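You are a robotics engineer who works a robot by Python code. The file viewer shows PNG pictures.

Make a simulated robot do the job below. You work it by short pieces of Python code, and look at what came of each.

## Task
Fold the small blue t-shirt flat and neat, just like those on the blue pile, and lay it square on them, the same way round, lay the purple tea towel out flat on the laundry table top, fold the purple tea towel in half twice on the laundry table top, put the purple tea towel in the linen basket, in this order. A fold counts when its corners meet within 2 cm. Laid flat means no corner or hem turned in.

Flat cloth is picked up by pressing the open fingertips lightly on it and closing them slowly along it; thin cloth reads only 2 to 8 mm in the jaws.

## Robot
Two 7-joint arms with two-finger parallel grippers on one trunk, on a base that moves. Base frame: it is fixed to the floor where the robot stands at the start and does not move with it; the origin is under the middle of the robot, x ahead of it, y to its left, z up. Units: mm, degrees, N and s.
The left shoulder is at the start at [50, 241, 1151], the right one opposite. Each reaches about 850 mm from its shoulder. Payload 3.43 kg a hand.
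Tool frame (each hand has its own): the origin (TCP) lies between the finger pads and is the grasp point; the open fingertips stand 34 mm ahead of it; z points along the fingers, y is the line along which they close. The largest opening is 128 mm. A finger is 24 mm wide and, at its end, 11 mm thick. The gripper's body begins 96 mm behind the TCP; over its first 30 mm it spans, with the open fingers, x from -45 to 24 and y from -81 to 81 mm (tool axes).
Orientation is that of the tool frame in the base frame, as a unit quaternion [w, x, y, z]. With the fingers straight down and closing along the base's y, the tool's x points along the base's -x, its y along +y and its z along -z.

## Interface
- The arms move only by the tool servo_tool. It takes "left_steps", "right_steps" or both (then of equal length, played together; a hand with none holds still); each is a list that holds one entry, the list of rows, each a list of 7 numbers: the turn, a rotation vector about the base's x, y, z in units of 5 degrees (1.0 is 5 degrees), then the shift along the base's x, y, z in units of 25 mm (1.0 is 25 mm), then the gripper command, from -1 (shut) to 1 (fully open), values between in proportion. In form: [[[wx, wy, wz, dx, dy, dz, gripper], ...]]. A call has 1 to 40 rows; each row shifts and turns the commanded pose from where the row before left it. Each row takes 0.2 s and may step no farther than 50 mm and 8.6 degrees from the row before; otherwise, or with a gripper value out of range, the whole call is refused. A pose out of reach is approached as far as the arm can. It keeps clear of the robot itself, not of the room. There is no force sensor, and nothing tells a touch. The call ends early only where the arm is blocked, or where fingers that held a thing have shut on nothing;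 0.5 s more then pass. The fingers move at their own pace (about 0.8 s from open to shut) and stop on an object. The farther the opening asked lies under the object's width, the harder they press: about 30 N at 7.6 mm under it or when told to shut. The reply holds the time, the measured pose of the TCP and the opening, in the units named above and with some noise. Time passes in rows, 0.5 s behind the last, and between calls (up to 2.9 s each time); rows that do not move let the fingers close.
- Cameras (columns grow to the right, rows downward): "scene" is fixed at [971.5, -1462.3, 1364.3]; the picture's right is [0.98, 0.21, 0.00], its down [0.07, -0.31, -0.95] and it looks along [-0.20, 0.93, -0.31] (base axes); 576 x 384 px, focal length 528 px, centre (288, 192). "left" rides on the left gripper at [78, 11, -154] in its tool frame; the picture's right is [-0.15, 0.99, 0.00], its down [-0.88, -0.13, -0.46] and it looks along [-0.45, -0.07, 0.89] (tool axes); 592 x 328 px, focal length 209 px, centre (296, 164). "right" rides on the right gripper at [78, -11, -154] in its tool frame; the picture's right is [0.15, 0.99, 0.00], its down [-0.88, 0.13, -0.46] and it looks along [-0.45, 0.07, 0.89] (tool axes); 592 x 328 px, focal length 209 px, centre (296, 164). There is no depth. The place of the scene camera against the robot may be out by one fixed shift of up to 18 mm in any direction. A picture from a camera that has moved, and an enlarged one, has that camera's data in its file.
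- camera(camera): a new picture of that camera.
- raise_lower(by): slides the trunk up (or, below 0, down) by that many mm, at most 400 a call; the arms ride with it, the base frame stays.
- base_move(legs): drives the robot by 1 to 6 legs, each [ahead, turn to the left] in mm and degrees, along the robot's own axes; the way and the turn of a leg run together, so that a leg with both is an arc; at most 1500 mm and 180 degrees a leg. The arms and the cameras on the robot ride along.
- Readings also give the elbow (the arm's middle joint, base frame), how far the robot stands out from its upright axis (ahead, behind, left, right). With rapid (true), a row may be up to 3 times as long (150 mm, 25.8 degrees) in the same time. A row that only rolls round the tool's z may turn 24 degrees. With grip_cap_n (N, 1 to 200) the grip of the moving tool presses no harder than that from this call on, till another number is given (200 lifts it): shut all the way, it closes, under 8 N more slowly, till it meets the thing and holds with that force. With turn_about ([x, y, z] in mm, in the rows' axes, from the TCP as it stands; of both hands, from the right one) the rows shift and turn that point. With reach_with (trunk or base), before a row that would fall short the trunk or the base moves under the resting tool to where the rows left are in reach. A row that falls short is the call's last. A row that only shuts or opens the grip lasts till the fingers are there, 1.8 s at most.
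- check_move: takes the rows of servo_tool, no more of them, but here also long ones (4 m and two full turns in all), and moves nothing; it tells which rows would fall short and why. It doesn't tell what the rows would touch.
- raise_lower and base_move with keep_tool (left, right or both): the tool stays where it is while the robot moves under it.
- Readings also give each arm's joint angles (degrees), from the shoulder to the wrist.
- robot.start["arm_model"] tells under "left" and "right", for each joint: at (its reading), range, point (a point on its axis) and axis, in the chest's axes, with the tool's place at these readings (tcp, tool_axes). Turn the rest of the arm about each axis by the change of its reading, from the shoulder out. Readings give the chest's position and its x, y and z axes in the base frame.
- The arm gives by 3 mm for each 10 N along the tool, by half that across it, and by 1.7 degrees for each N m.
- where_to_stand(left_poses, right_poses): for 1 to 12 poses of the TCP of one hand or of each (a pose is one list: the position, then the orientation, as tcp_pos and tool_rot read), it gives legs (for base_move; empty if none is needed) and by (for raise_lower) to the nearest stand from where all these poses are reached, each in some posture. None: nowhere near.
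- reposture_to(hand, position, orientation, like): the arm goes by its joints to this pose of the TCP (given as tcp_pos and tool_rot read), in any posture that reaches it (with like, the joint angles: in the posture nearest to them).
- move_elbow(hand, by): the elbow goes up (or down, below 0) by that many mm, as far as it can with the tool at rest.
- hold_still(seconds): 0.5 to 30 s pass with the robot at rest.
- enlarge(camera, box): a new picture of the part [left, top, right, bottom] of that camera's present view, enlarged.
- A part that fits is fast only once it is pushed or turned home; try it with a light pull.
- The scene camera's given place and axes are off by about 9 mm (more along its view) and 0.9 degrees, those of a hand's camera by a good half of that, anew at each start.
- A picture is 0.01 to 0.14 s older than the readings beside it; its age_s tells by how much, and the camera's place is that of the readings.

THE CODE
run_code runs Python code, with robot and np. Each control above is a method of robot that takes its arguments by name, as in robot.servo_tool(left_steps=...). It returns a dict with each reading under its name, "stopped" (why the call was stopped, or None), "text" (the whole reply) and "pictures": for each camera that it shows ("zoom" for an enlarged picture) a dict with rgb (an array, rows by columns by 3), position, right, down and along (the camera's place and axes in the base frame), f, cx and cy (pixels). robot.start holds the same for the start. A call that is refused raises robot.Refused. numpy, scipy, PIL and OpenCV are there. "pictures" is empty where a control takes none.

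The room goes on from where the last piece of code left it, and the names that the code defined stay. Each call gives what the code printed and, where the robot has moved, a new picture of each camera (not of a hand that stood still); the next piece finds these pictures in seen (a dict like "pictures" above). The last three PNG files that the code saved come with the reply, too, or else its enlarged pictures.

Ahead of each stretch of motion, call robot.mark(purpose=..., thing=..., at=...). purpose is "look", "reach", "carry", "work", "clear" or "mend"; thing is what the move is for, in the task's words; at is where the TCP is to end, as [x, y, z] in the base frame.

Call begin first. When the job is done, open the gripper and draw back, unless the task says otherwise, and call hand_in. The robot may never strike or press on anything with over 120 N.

Request:
begin()

```text
The code runs in /workdir/runs/start0.
clock: 0.0
left_tcp_pos: [539.9, 283.0, 1222.0]
left_tool_rot: [0.0, 0.0, 1.0, -0.002]
left_finger_gap: 128.0
left_joint angles: [137.5, 20.2, -135.2, 44.5, 137.0, -106.3, 13.2]
left_elbow: [260.0, 335.0, 1359.0]
right_tcp_pos: [427.9, -103.5, 1106.5]
right_tool_rot: [-0.001, 0.0, 1.0, 0.001]
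right_finger_gap: 128.0
right_joint angles: [119.6, 28.0, -93.6, 93.9, -63.0, 98.4, -112.8]
right_elbow: [297.0, -369.0, 1290.0]
trunk travel left (down, up): [-322.0, 79.0]
robot x, y, heading: [-1.8, -0.8, 0.2]
stands out: [580.0, 280.0, 400.0, 430.0]
chest position: [0.0, -0.0, 1150.9]
chest axes: [[1.0, 0.0, 0.0], [0.0, 1.0, 0.0], [0.0, 0.0, 1.0]]
at 0 s; pictures: scene, right, left
```

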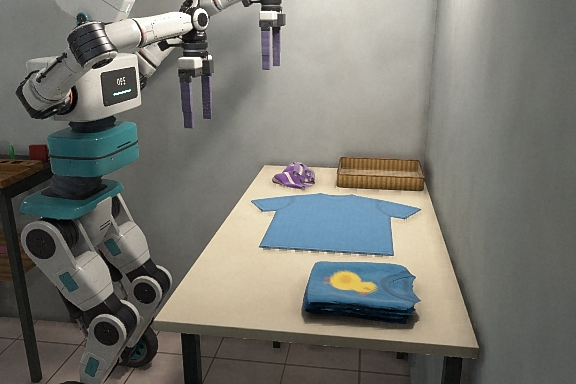

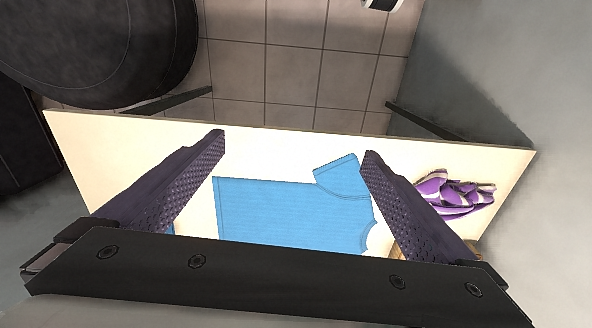

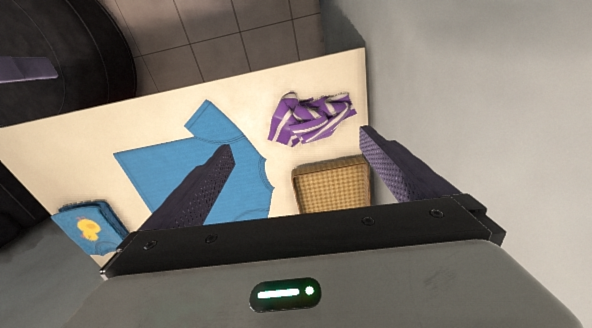

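```python
import cv2, json
from PIL import Image
print(robot.start.keys())
print(robot.start['arm_model'])
for k,v in robot.start['pictures'].items():
    print(k,{a:b for a,b in v.items() if a!='rgb'})
def save(p,name,sc=1):
    im=p['rgb'] if isinstance(p,dict) else p
    if sc!=1: im=cv2.resize(im,None,fx=sc,fy=sc,interpolation=cv2.INTER_CUBIC)
    Image.fromarray(im).save(name)
z1=robot.enlarge(camera='scene',box=[290,245,434,341])['pictures']['zoom']
z2=robot.enlarge(camera='scene',box=[240,140,440,273])['pictures']['zoom']
z3=robot.enlarge(camera='scene',box=[260,145,332,193])['pictures']['zoom']
for z in (z1,z2,z3): print(z['rgb'].shape,{a:b for a,b in z.items() if a!='rgb'})
save(z1,'z1.png',2);save(z2,'z2.png',2);save(z3,'z3.png',2)
```

```text
dict_keys(['stopped', 'text', 'clock', 'left_tcp_pos', 'left_tool_rot', 'left_finger_gap', 'left_joint angles', 'left_elbow', 'right_tcp_pos', 'right_tool_rot', 'right_finger_gap', 'right_joint angles', 'right_elbow', 'trunk travel left (down, up)', 'robot x, y, heading', 'stands out', 'chest position', 'chest axes', 'pictures', 'arm_model'])
{'left': {'at': [137.46, 20.2, -135.15, 44.54, 136.95, -106.34, 13.21], 'range': [[-66.0, 170.0], [-23.0, 147.0], [-147.0, 147.0], [2.0, 144.0], [-164.0, 164.0], [-115.0, 115.0], [-172.0, 172.0]], 'point': [[50.0, 176.8, 0.0], [50.0, 241.2, 0.0], [109.0, 273.3, 64.3], [260.4, 334.9, 208.4], [349.2, 328.3, 249.5], [539.8, 283.8, 307.1], [539.8, 283.6, 252.1]], 'axis': [[0.0, -1.0, 0.0], [-0.7368, 0.0, 0.6761], [-0.6345, -0.3453, -0.6915], [0.3541, 0.6654, -0.6572], [-0.9341, 0.2182, -0.2825], [-0.2284, -0.9736, 0.0032], [-0.0004, 0.0034, 1.0]], 'slides': [False, False, False, False, False, False, False], 'tcp': [539.9, 283.0, 71.1], 'tool_axes': [[-1.0, -0.0001, -0.0004], [-0.0001, 1.0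, -0.0034], [0.0004, -0.0034, -1.0]]}, 'right': {'at': [119.6, 27.99, -93.61, 93.93, -63.04, 98.39, -112.85], 'range': [[-66.0, 170.0], [-23.0, 147.0], [-147.0, 147.0], [2.0, 144.0], [-164.0, 164.0], [-115.0, 115.0], [-172.0, 172.0]], 'point': [[50.0, -176.7, 0.0], [50.0, -241.1, 0.0], [121.4, -284.8, 40.6], [296.8, -369.0, 138.7], [349.6, -289.7, 161.7], [428.1, -103.7, 191.6], [428.1, -103.7, 136.6]], 'axis': [[0.0, -1.0, 0.0], [0.4939, 0.0, -0.8695], [0.7678, -0.4693, 0.4362], [-0.4672, 0.0557, 0.8824], [0.3847, 0.9114, 0.1462], [-0.9214, 0.3887, 0.0014], [-0.0011, 0.0009, -1.0]], 'slides': [False, False, False, False, False, False, False], 'tcp': [427.9, -103.5, -44.4], 'tool_axes': [[-1.0, 0.0005, 0.0011], [0.0005, 1.0, 0.0009], [-0.0011, 0.0009, -1.0]]}}
scene {'position': array([  971.5, -1462.3,  1364.3]), 'right': array([0.9774, 0.2112, 0.    ]), 'down': array([ 0.0664, -0.3072, -0.9493]), 'along': array([-0.2005,  0.9279, -0.3142]), 'f': 527.5, 'cx': 288.0, 'cy': 192.0, 'age_s': 0.112}
right {'position': array([ 349.7, -115.2, 1259.1]), 'right': array([-1.447e-01,  9.895e-01, -7.000e-04]), 'down': array([0.8821, 0.1293, 0.453 ]), 'along': array([ 0.4483,  0.065 , -0.8916]), 'f': 208.9, 'cx': 296.0, 'cy': 164.0, 'age_s': 0.124}
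left {'position': array([ 461.8,  294.7, 1375. ]), 'right': array([ 0.1476,  0.989 , -0.0056]), 'down': array([ 0.8811, -0.129 ,  0.4551]), 'along': array([ 0.4494, -0.0721, -0.8904]), 'f': 208.9, 'cx': 296.0, 'cy': 164.0, 'age_s': 0.125}
(384, 576, 3) {'position': array([  971.5, -1462.3,  1364.3]), 'right': array([0.9774, 0.2112, 0.    ]), 'down': array([ 0.0664, -0.3072, -0.9493]), 'along': array([-0.2005,  0.9279, -0.3142]), 'f': 2110.1, 'cx': -8.0, 'cy': -212.0, 'age_s': 0.112}
(384, 576, 3) {'position': array([  971.5, -1462.3,  1364.3]), 'right': array([0.9774, 0.2112, 0.    ]), 'down': array([ 0.0664, -0.3072, -0.9493]), 'along': array([-0.2005,  0.9279, -0.3142]), 'f': 1519.2, 'cx': 138.2, 'cy': 150.2, 'age_s': 0.112}
(384, 576, 3) {'position': array([  971.5, -1462.3,  1364.3]), 'right': array([0.9774, 0.2112, 0.    ]), 'down': array([ 0.0664, -0.3072, -0.9493]), 'along': array([-0.2005,  0.9279, -0.3142]), 'f': 4220.1, 'cx': 224.0, 'cy': 376.0, 'age_s': 0.112}
at 0 s; pictures: z1.png, z2.png, z3.png
```

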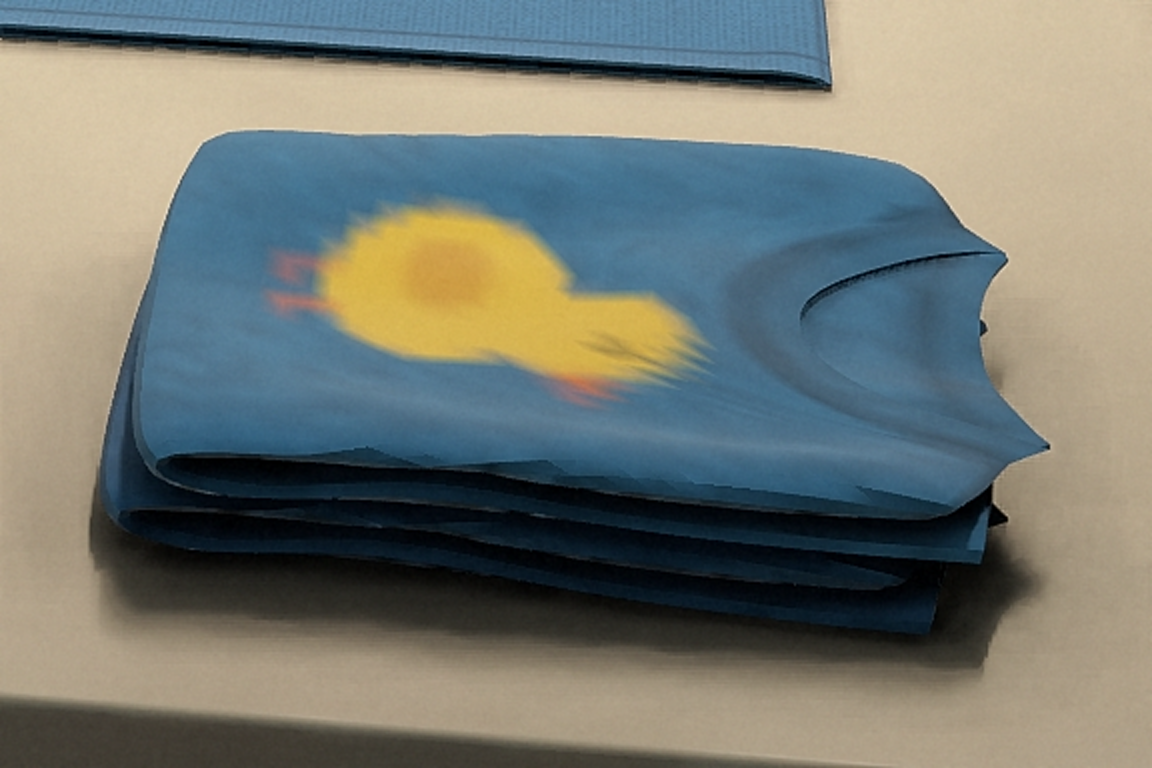

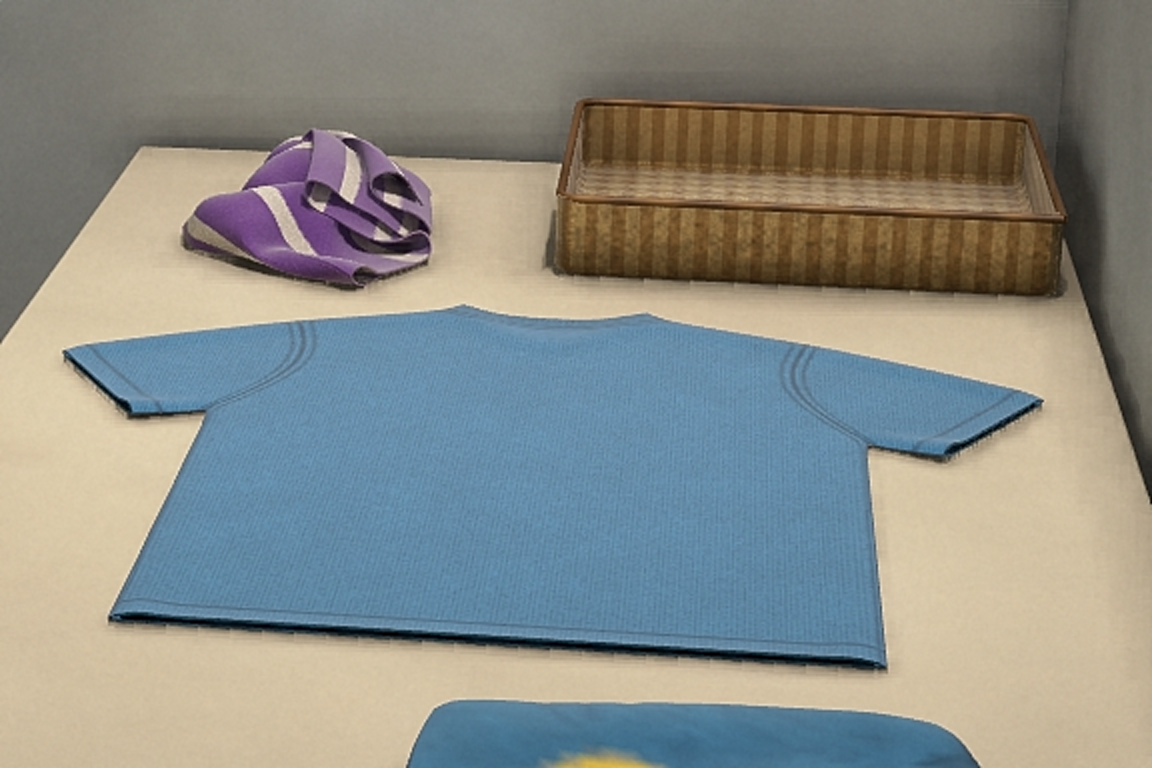

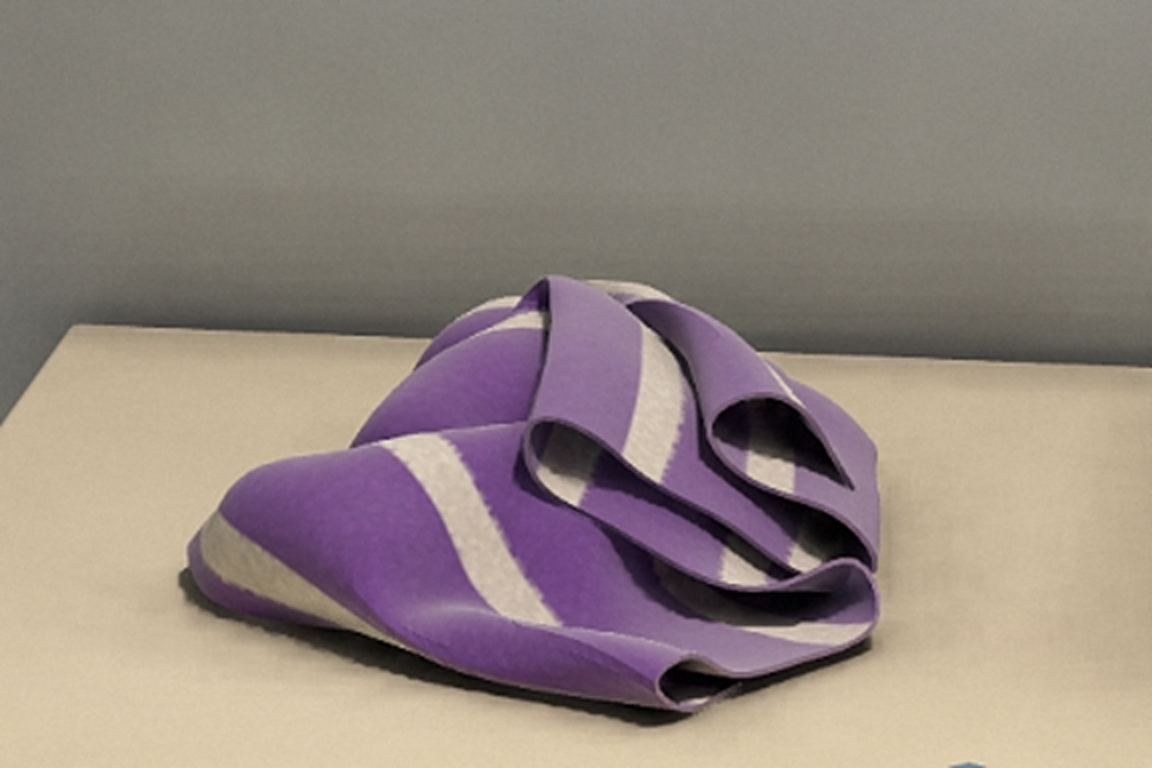

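```python
S=robot.start['pictures']
zr=robot.enlarge(camera='right',box=[190,130,410,252])['pictures']['zoom']
zl=robot.enlarge(camera='left',box=[40,80,400,280])['pictures']['zoom']
zl2=robot.enlarge(camera='left',box=[250,70,390,148])['pictures']['zoom']
for z in (zr,zl,zl2): print(z['rgb'].shape,{a:b for a,b in z.items() if a!='rgb'})
save(zr,'z1.png',2);save(zl,'z2.png',2);save(zl2,'z3.png',2)
```

```text
(328, 592, 3) {'position': array([ 349.7, -115.2, 1259.1]), 'right': array([-1.447e-01,  9.895e-01, -7.000e-04]), 'down': array([0.8821, 0.1293, 0.453 ]), 'along': array([ 0.4483,  0.065 , -0.8916]), 'f': 561.5, 'cx': 285.2, 'cy': 91.4, 'age_s': 0.124}
(328, 592, 3) {'position': array([ 461.8,  294.7, 1375. ]), 'right': array([ 0.1476,  0.989 , -0.0056]), 'down': array([ 0.8811, -0.129 ,  0.4551]), 'along': array([ 0.4494, -0.0721, -0.8904]), 'f': 342.5, 'cx': 420.6, 'cy': 137.8, 'age_s': 0.125}
(328, 592, 3) {'position': array([ 461.8,  294.7, 1375. ]), 'right': array([ 0.1476,  0.989 , -0.0056]), 'down': array([ 0.8811, -0.129 ,  0.4551]), 'along': array([ 0.4494, -0.0721, -0.8904]), 'f': 878.3, 'cx': 195.1, 'cy': 395.3, 'age_s': 0.125}
at 0 s; pictures: z1.png, z2.png, z3.png
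```

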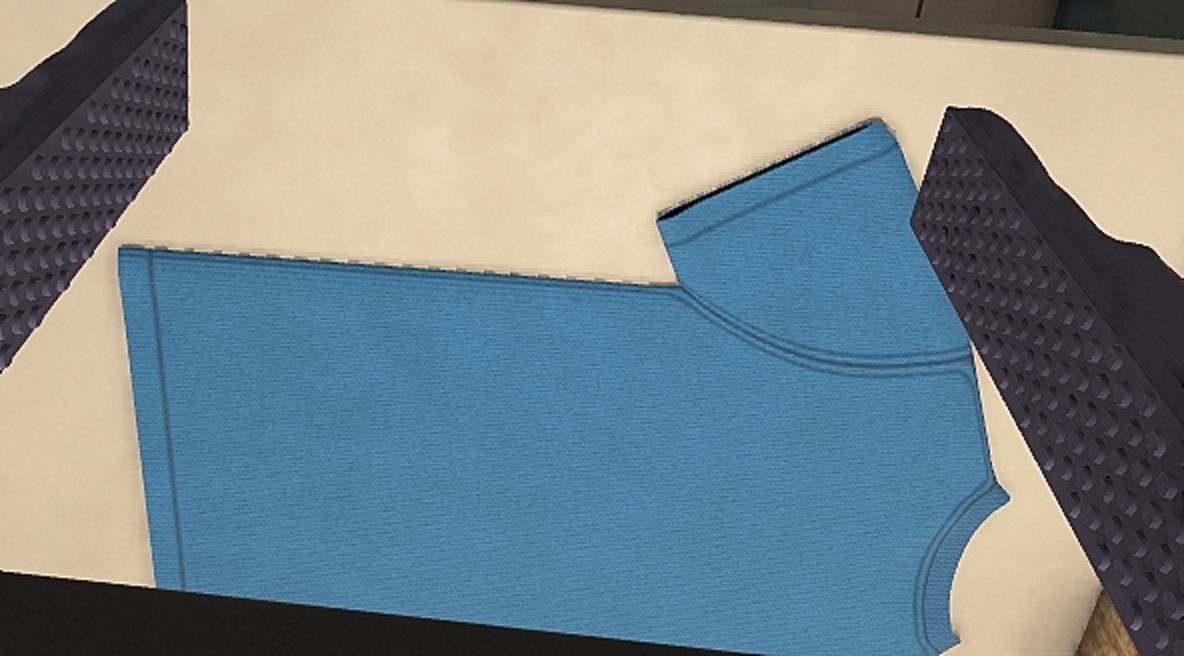

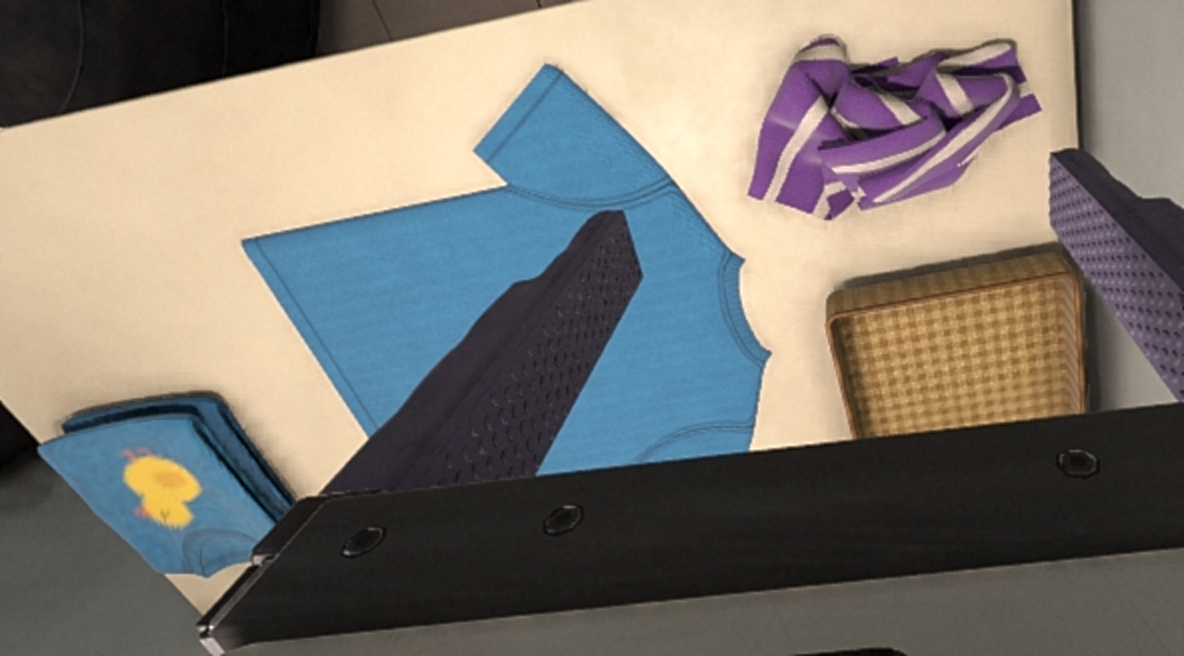

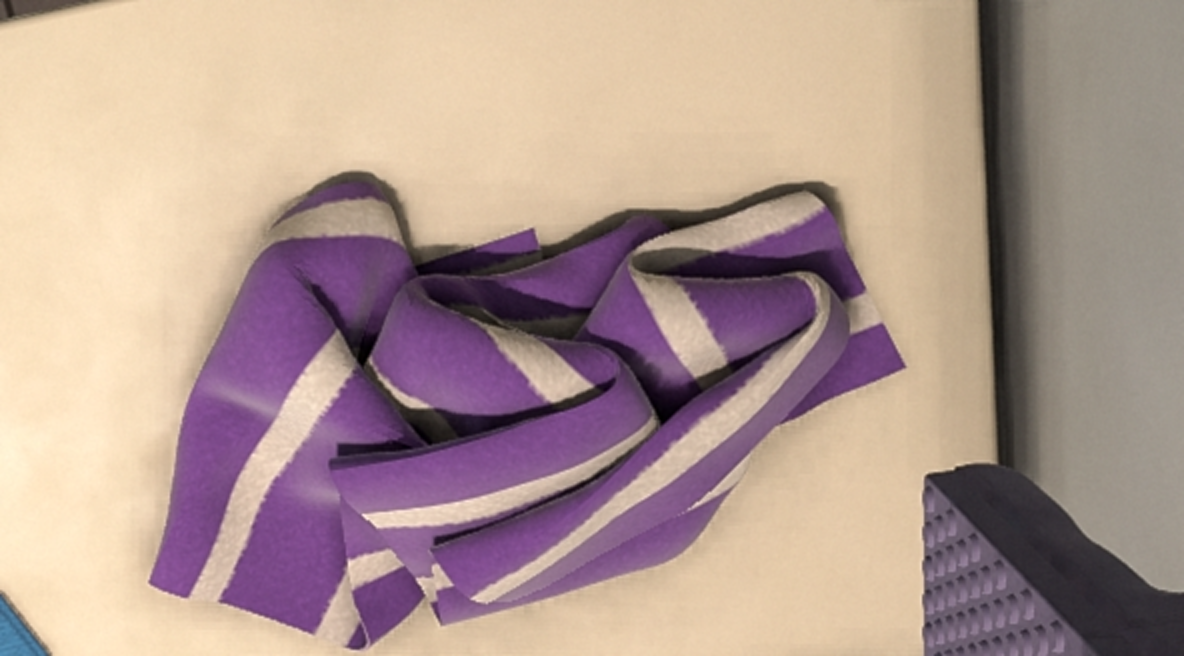

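```python
def ray(p,u,v,sc=1):
    u=u/sc; v=v/sc
    d=p['along']+p['right']*(u-p['cx'])/p['f']+p['down']*(v-p['cy'])/p['f']
    return np.array(p['position'],float),d/np.linalg.norm(d)
def tri(*rays):
    A=np.zeros((3,3));b=np.zeros(3)
    for o,d in rays:
        M=np.eye(3)-np.outer(d,d);A+=M;b+=M@o
    x=np.linalg.solve(A,b)
    return x.round(1),[round(float(np.linalg.norm(np.cross(x-o,d))),1) for o,d in rays]
def onz(p,u,v,z,sc=1):
    o,d=ray(p,u,v,sc);return (o+d*(z-o[2])/d[2]).round(1)
def proj(p,X):
    X=np.asarray(X,float)-p['position']
    zz=X@p['along']
    return np.stack([p['cx']+p['f']*(X@p['right'])/zz,p['cy']+p['f']*(X@p['down'])/zz],-1)
pts={'hem_near':((109,618),(119,247),(242,240)),
'armpit_near':((207,409),(679,285),(508,185)),
'cuff_lo':((129,413),(657,215),(474,150)),
'cuff_hi':((64,351),(880,119),(551,63)),
'collar_near':((464,305),(1010,499),(745,260)),
'collar_far':((648,314),(960,641),(771,353)),
}
for k,(a,b,c) in pts.items():
    ra,rb,rc=ray(z2,*a,2),ray(zr,*b,2),ray(zl,*c,2)
    print(k,tri(ra,rb,rc),'hands',tri(rb,rc),'s+r',tri(ra,rb),'s+l',tri(ra,rc))
print('table corner +y near',tri(ray(z2,141,146,2),ray(S['right'],536,151),ray(S['left'],365,47)))
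print('table corner -y near',tri(ray(S['scene'],155,320),ray(S['right'],43,110)))
```

```text
hem_near (array([ 636.8, -282.4,  811.6]), [4.4, 1.1, 4.7]) hands (array([ 633. , -280.8,  815. ]), [2.3, 2.3]) s+r (array([ 639.7, -282.9,  811.7]), [1.9, 1.9]) s+l (array([ 636.3, -281. ,  811.3]), [4.5, 4.5])
armpit_near (array([619.9, -23.4, 813.3]), [3.9, 1.4, 3.3]) hands (array([618.1, -24.3, 812.7]), [1.5, 1.5]) s+r (array([621.8, -23.7, 813.6]), [2.4, 2.4]) s+l (array([619.8, -22. , 813.8]), [3.5, 3.5])
cuff_lo (array([584.1, -40.3, 814.6]), [2.5, 1.6, 1.9]) hands (array([583.7, -41.2, 812.4]), [1.0, 1.0]) s+r (array([585. , -41.1, 815.3]), [1.7, 1.7]) s+l (array([584. , -38.5, 815.1]), [1.9, 1.9])
cuff_hi (array([524.6,  47.5, 813.7]), [2.3, 2.3, 1.4]) hands (array([524.6,  46.8, 809.8]), [0.6, 0.6]) s+r (array([525. ,  45.9, 815. ]), [2.0, 2.0]) s+l (array([524.6,  49.5, 814.8]), [1.1, 1.1])
collar_near (array([722.3, 167.5, 815. ]), [6.7, 1.4, 6.3]) hands (array([715.4, 165.7, 820.1]), [1.6, 1.6]) s+r (array([726.3, 172. , 813.5]), [2.8, 2.8]) s+l (array([722.9, 166.3, 814.9]), [6.4, 6.4])
collar_far (array([826.2, 172. , 814.9]), [7.3, 2.4, 7.5]) hands (array([815.8, 169.8, 822.1]), [1.8, 1.8]) s+r (array([831.1, 177.5, 813.6]), [2.7, 2.7]) s+l (array([827. , 169.9, 814.5]), [7.2, 7.2])
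table corner +y near (array([462. , 454.8, 818.3]), [1.6, 3.8, 2.5])
table corner -y near (array([ 528.4, -640.6,  805. ]), [0.6, 0.6])
at 0 s; pictures: none, as the robot has not moved
```

```python
def topview(p,z,x0=400,x1=1200,y0=-700,y1=550,s=1.0,grid=50):
    # image: right = -y ; up = +x   (as the robot sees it)
    ys=y1-np.arange(int((y1-y0)*s))/s; xs=x1-np.arange(int((x1-x0)*s))/s
    Y,X=np.meshgrid(ys,xs)
    P=np.stack([X,Y,np.full_like(X,z)],-1)
    uv=proj(p,P).astype(np.float32)-0.5
    im=cv2.remap(p['rgb'],uv[...,0],uv[...,1],cv2.INTER_CUBIC)
    bad=((P-p['position'])@p['along'])<=0
    im[bad]=0
    if grid:
        ov=im.copy()
        for x in range(int(np.ceil(x0/grid))*grid,int(x1)+1,grid):
            r=int((x1-x)*s);cv2.line(ov,(0,r),(im.shape[1],r),(255,255,255) if x%100 else (255,0,0),1)
        for y in range(int(np.ceil(y0/grid))*grid,int(y1)+1,grid):
            c=int((y1-y)*s);cv2.line(ov,(c,0),(c,im.shape[0]),(255,255,255) if y%100 else (255,0,0),1)
        im=cv2.addWeighted(im,0.72,ov,0.28,0)
        for x in range(int(np.ceil(x0/grid))*grid,int(x1)+1,grid):
            r=int((x1-x)*s);cv2.putText(im,str(x),(2,r-2),0,0.4,(255,255,0),1)
        for y in range(int(np.ceil(y0/grid))*grid,int(y1)+1,grid):
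            c=int((y1-y)*s);cv2.putText(im,str(y),(c+2,12),0,0.4,(255,255,0),1)
    return im
save(topview(S['scene'],812),'t1.png')
save(topview(S['left'],812),'t2.png')
save(topview(S['right'],812),'t3.png')
for k,a in dict(hem_near=(109,618),hem_far=(887,667),pit_n=(207,409),pit_f=(868,445),cl_n=(129,413),cl_f=(946,455),ch_n=(64,351),ch_f=(1043,401),col_n=(464,305),col_f=(648,314),sh_n=(300,321),sh_f=(800,345)).items():
    print(k,onz(z2,*a,814,2))
```

```text
hem_near [ 642.2 -285.4  814. ]
hem_far [ 976.5 -264.4  814. ]
pit_n [623.  -20.5 814. ]
pit_f [ 9.607e+02 -9.000e-01  8.140e+02]
cl_n [584.9 -34.9 814. ]
cl_f [999.2  -6.8 814. ]
ch_n [525.1  51.9 814. ]
ch_f [1048.4   83.7  814. ]
col_n [727.3 177.4 814. ]
col_f [832.1 183.4 814. ]
sh_n [641.2 129.5 814. ]
sh_f [919.4 147.3 814. ]
at 0 s; pictures: t1.png, t2.png, t3.png
```

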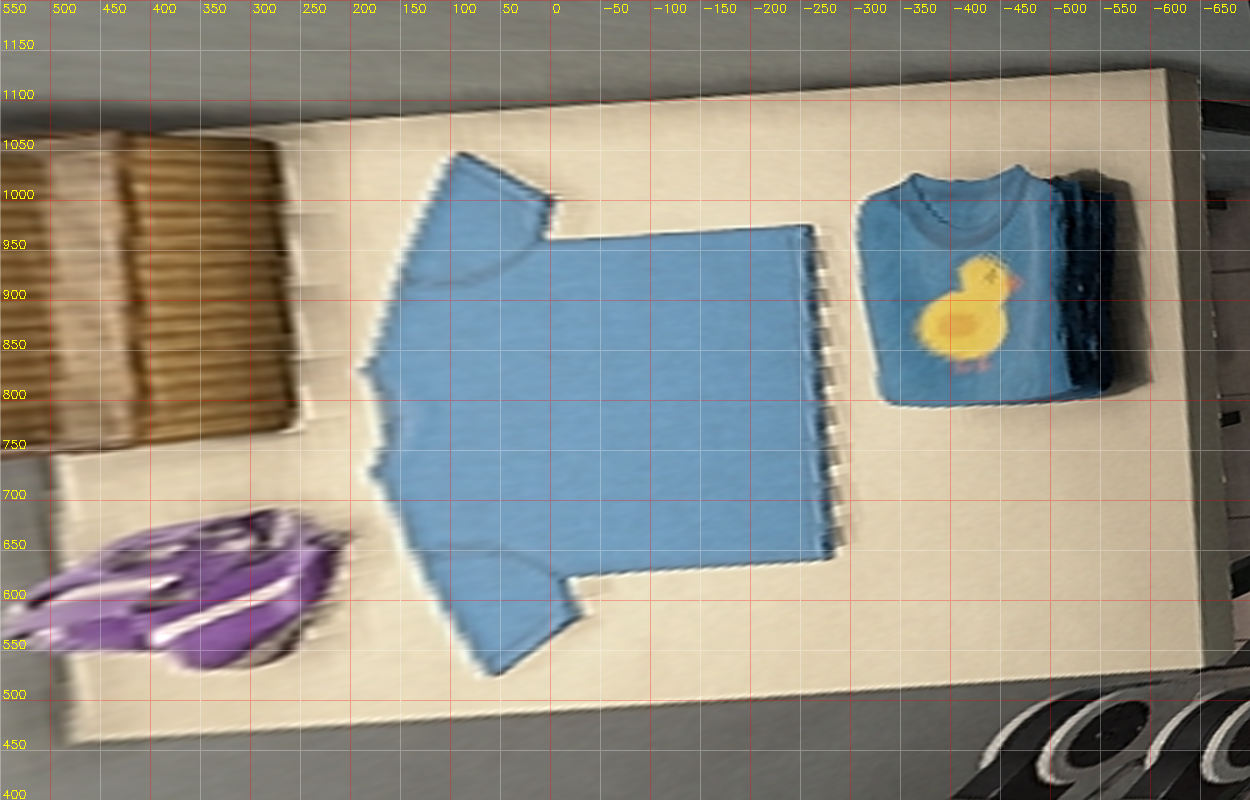

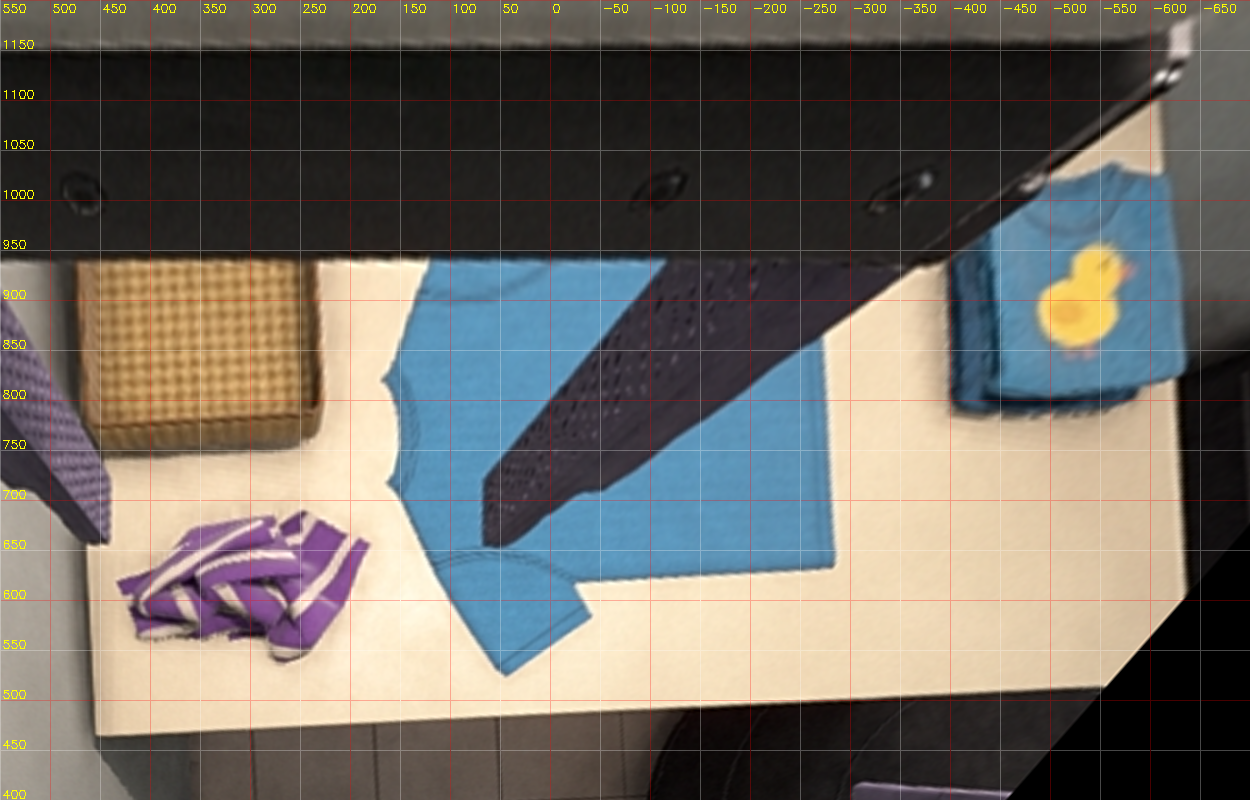

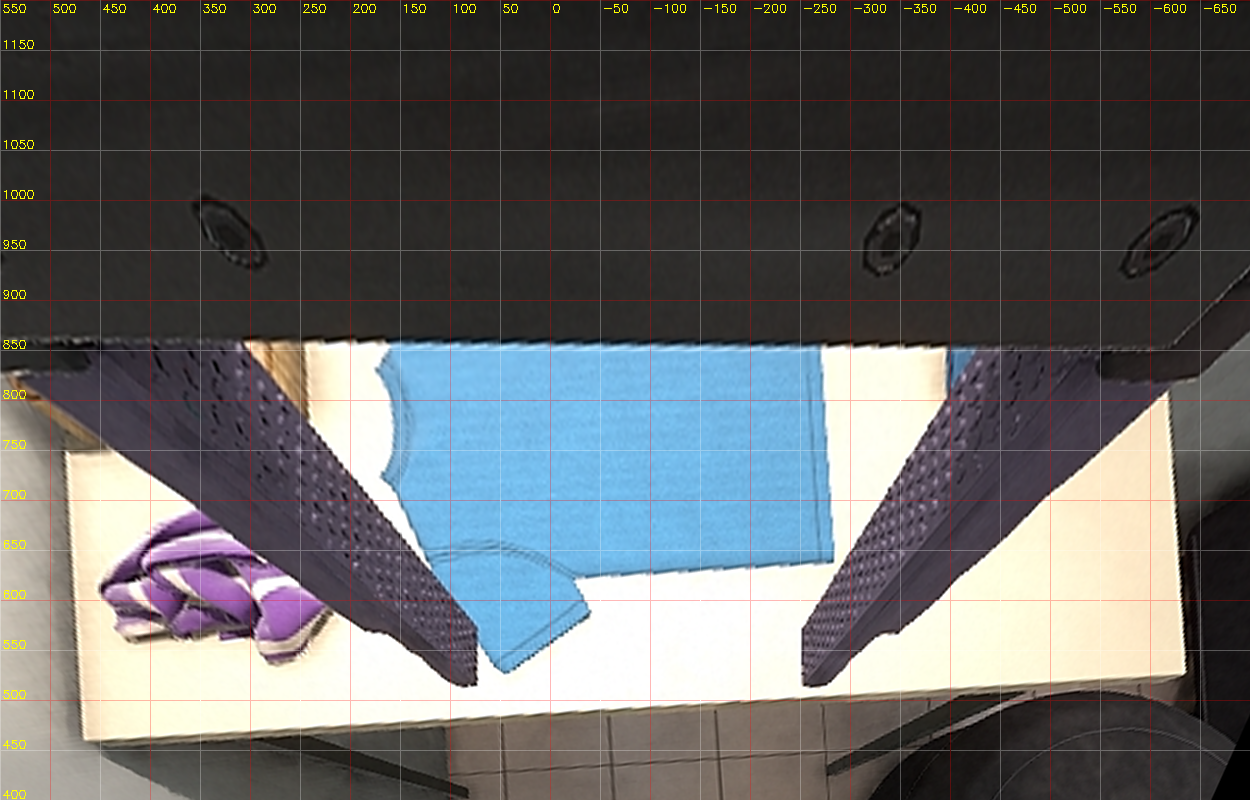

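```python
za=robot.enlarge(camera='scene',box=[296,270,368,326])['pictures']['zoom']
zb=robot.enlarge(camera='scene',box=[355,270,427,330])['pictures']['zoom']
zc=robot.enlarge(camera='left',box=[40,190,150,262])['pictures']['zoom']
def gam(im,g): return (255*(im/255.)**g).astype(np.uint8)
save(gam(za['rgb'],0.5),'z1.png',2);save(gam(zb['rgb'],0.5),'z2.png',2);save(gam(zc['rgb'],0.7),'z3.png',2)
```

```text
at 0 s; pictures: z1.png, z2.png, z3.png
```

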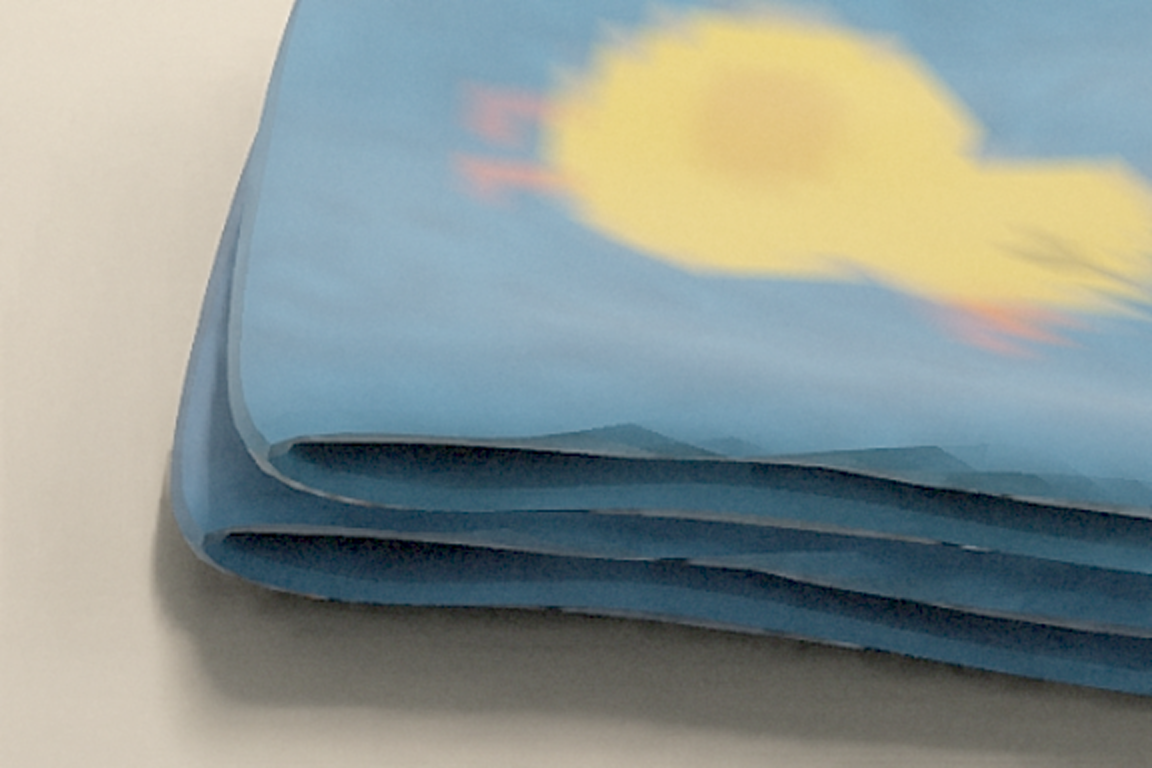

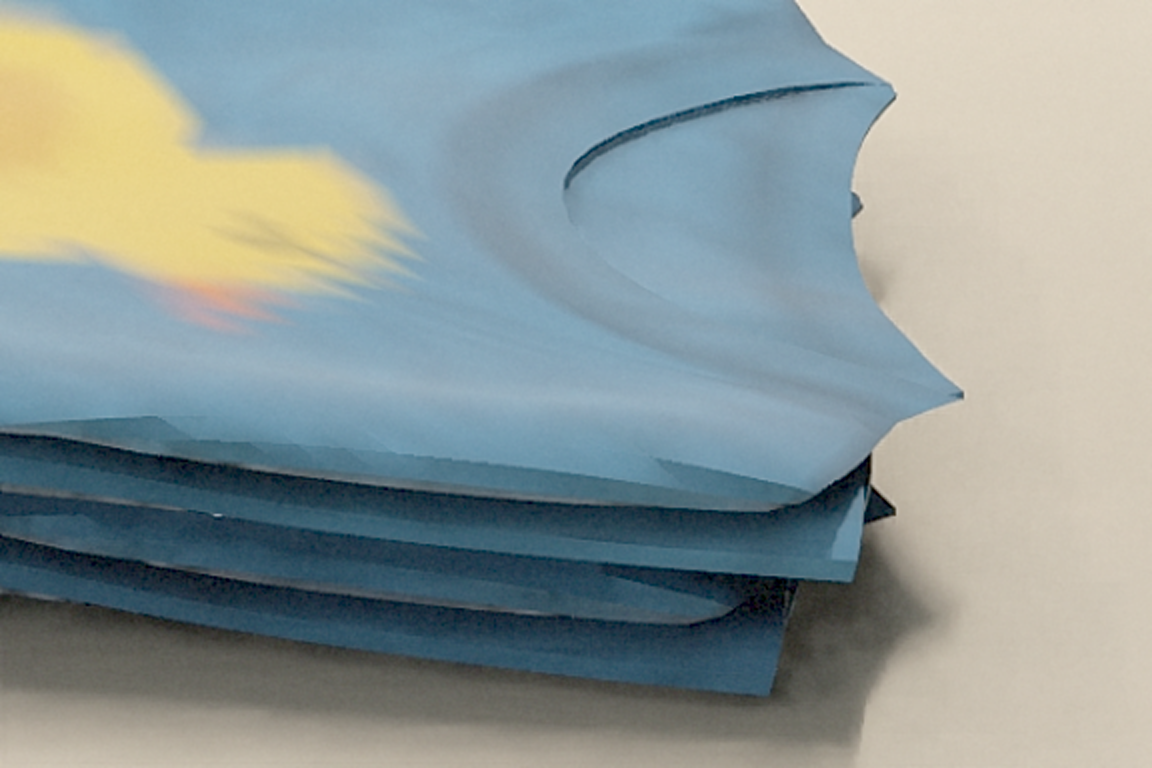

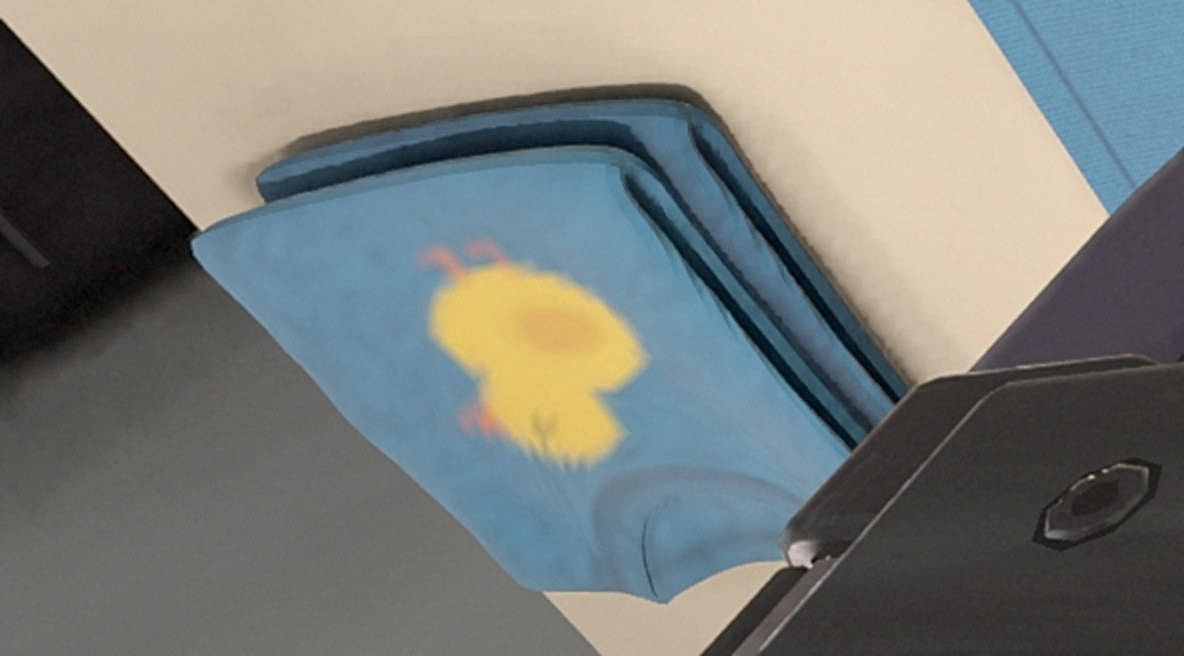

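```python
print('collar tip -y',tri(ray(z1,1049,446,2),ray(zc,665,602,2)))
print('wing',tri(ray(z1,447,272,2),ray(zc,556,328,2)))
print('beak',tri(ray(z1,588,388,2),ray(zc,482,418,2)))
print('foot',tri(ray(z1,285,302,2),ray(zc,440,258,2)))
print('corner',tri(ray(z1,150,460,2),ray(zc,194,242,2)))
save(topview(z1,852,x0=740,x1=1080,y0=-640,y1=-320,s=2.5,grid=20),'t1.png')
save(topview(zc,852,x0=740,x1=1080,y0=-640,y1=-320,s=2.5,grid=20),'t2.png')
```

```text
collar tip -y (array([1024.4, -527.4,  838.8]), [9.8, 9.8])
wing (array([ 873.1, -473.5,  843.4]), [8.6, 8.6])
beak (array([ 912.8, -529.4,  843.8]), [9.9, 9.9])
foot (array([ 834.6, -495.6,  842.7]), [7.5, 7.5])
corner (array([ 814.3, -579.8,  842.5]), [7.3, 7.3])
at 0 s; pictures: t1.png, t2.png
```

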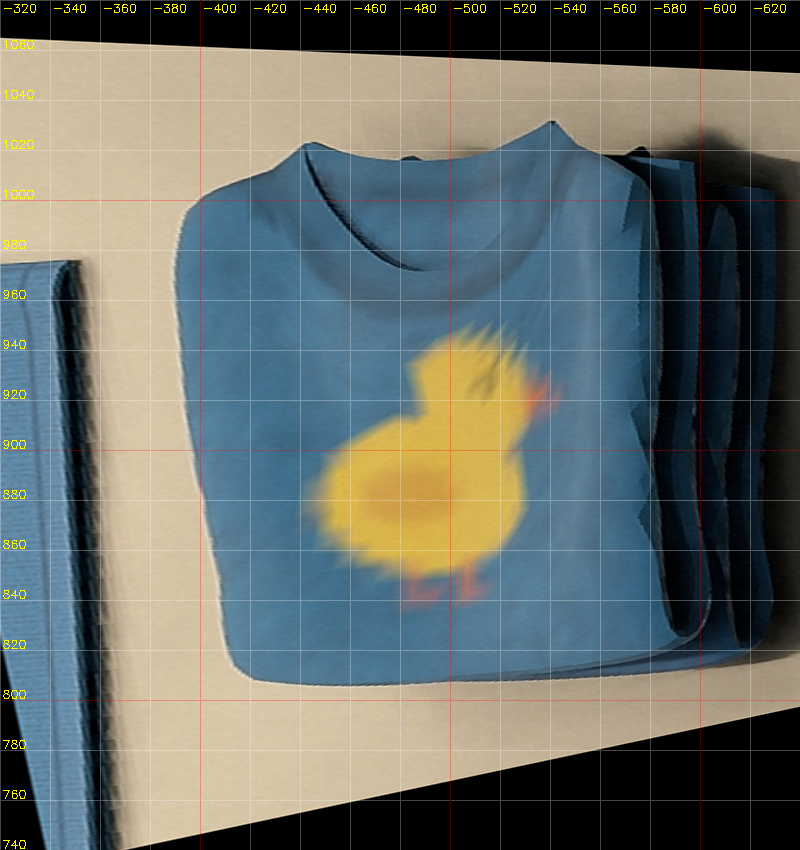

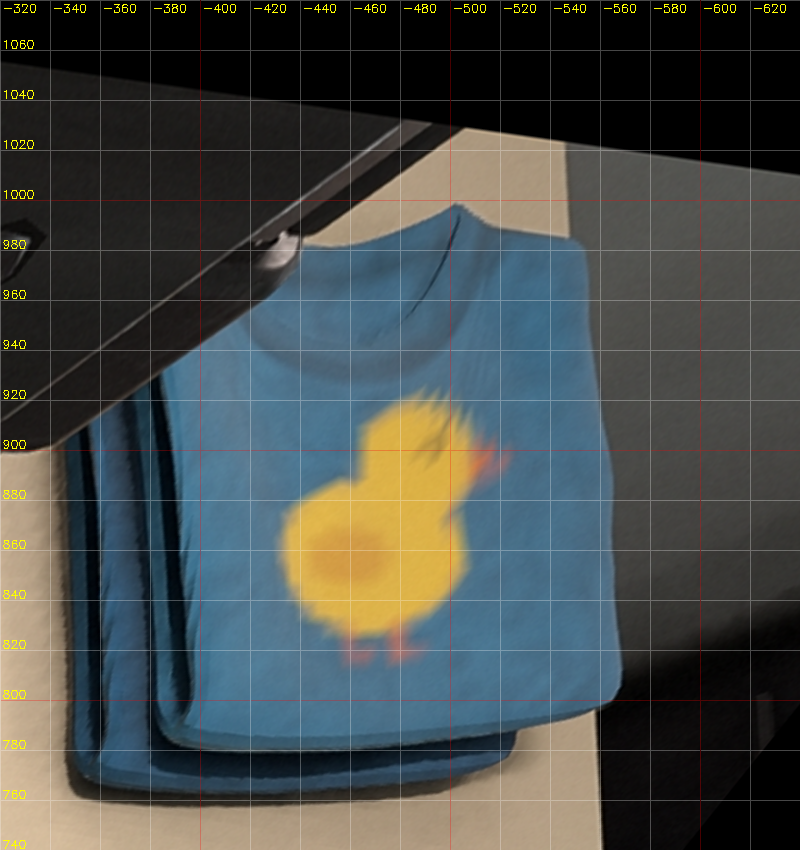

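```python
zd=robot.enlarge(camera='scene',box=[0,184,300,384])['pictures']['zoom']
ze=robot.enlarge(camera='scene',box=[0,20,300,220])['pictures']['zoom']
zf=robot.enlarge(camera='scene',box=[150,15,285,140])['pictures']['zoom']
save(gam(zd['rgb'],0.7),'z1.png',2);save(gam(ze['rgb'],0.7),'z2.png',2);save(gam(zf['rgb'],0.7),'z3.png',2)
def ony(p,u,v,y,sc=1):
    o,d=ray(p,u,v,sc);return (o+d*(y-o[1])/d[1]).round(1)
for n,(u,v,y) in dict(chest=(141,80,80),waist=(138,140,80),hip=(123,188,80),knee=(171,285,130),knee_r=(130,330,-130),wheel=(158,345,200)).items():
    print(n,ony(S['scene'],u,v,y),ony(S['scene'],u,v,0))
print(robot.start['text'])
```

```text
chest [ 167.6   80.  1178.3] [ 209.3    0.  1188. ]
waist [138.7  80.  985.4] [ 181.9    0.  1005.1]
hip [ 67.1  80.  816.4] [114.    0.  844.8]
knee [190.5 130.  437. ] [254.3   0.  512.7]
knee_r [ 163.1 -130.   408.7] [ 84.2  -0.  315.4]
wheel [ 79.6 200.  118.7] [186.9   0.  268.5]
clock: 0.0
left_tcp_pos: [539.9, 283.0, 1222.0]
left_tool_rot: [0.0, 0.0, 1.0, -0.002]
left_finger_gap: 128.0
left_joint angles: [137.5, 20.2, -135.2, 44.5, 137.0, -106.3, 13.2]
left_elbow: [260.0, 335.0, 1359.0]
right_tcp_pos: [427.9, -103.5, 1106.5]
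right_tool_rot: [-0.001, 0.0, 1.0, 0.001]
right_finger_gap: 128.0
right_joint angles: [119.6, 28.0, -93.6, 93.9, -63.0, 98.4, -112.8]
right_elbow: [297.0, -369.0, 1290.0]
trunk travel left (down, up): [-322.0, 79.0]
robot x, y, heading: [-1.8, -0.8, 0.2]
stands out: [580.0, 280.0, 400.0, 430.0]
chest position: [0.0, -0.0, 1150.9]
chest axes: [[1.0, 0.0, 0.0], [0.0, 1.0, 0.0], [0.0, 0.0, 1.0]]
at 0 s; pictures: z1.png, z2.png, z3.png
```

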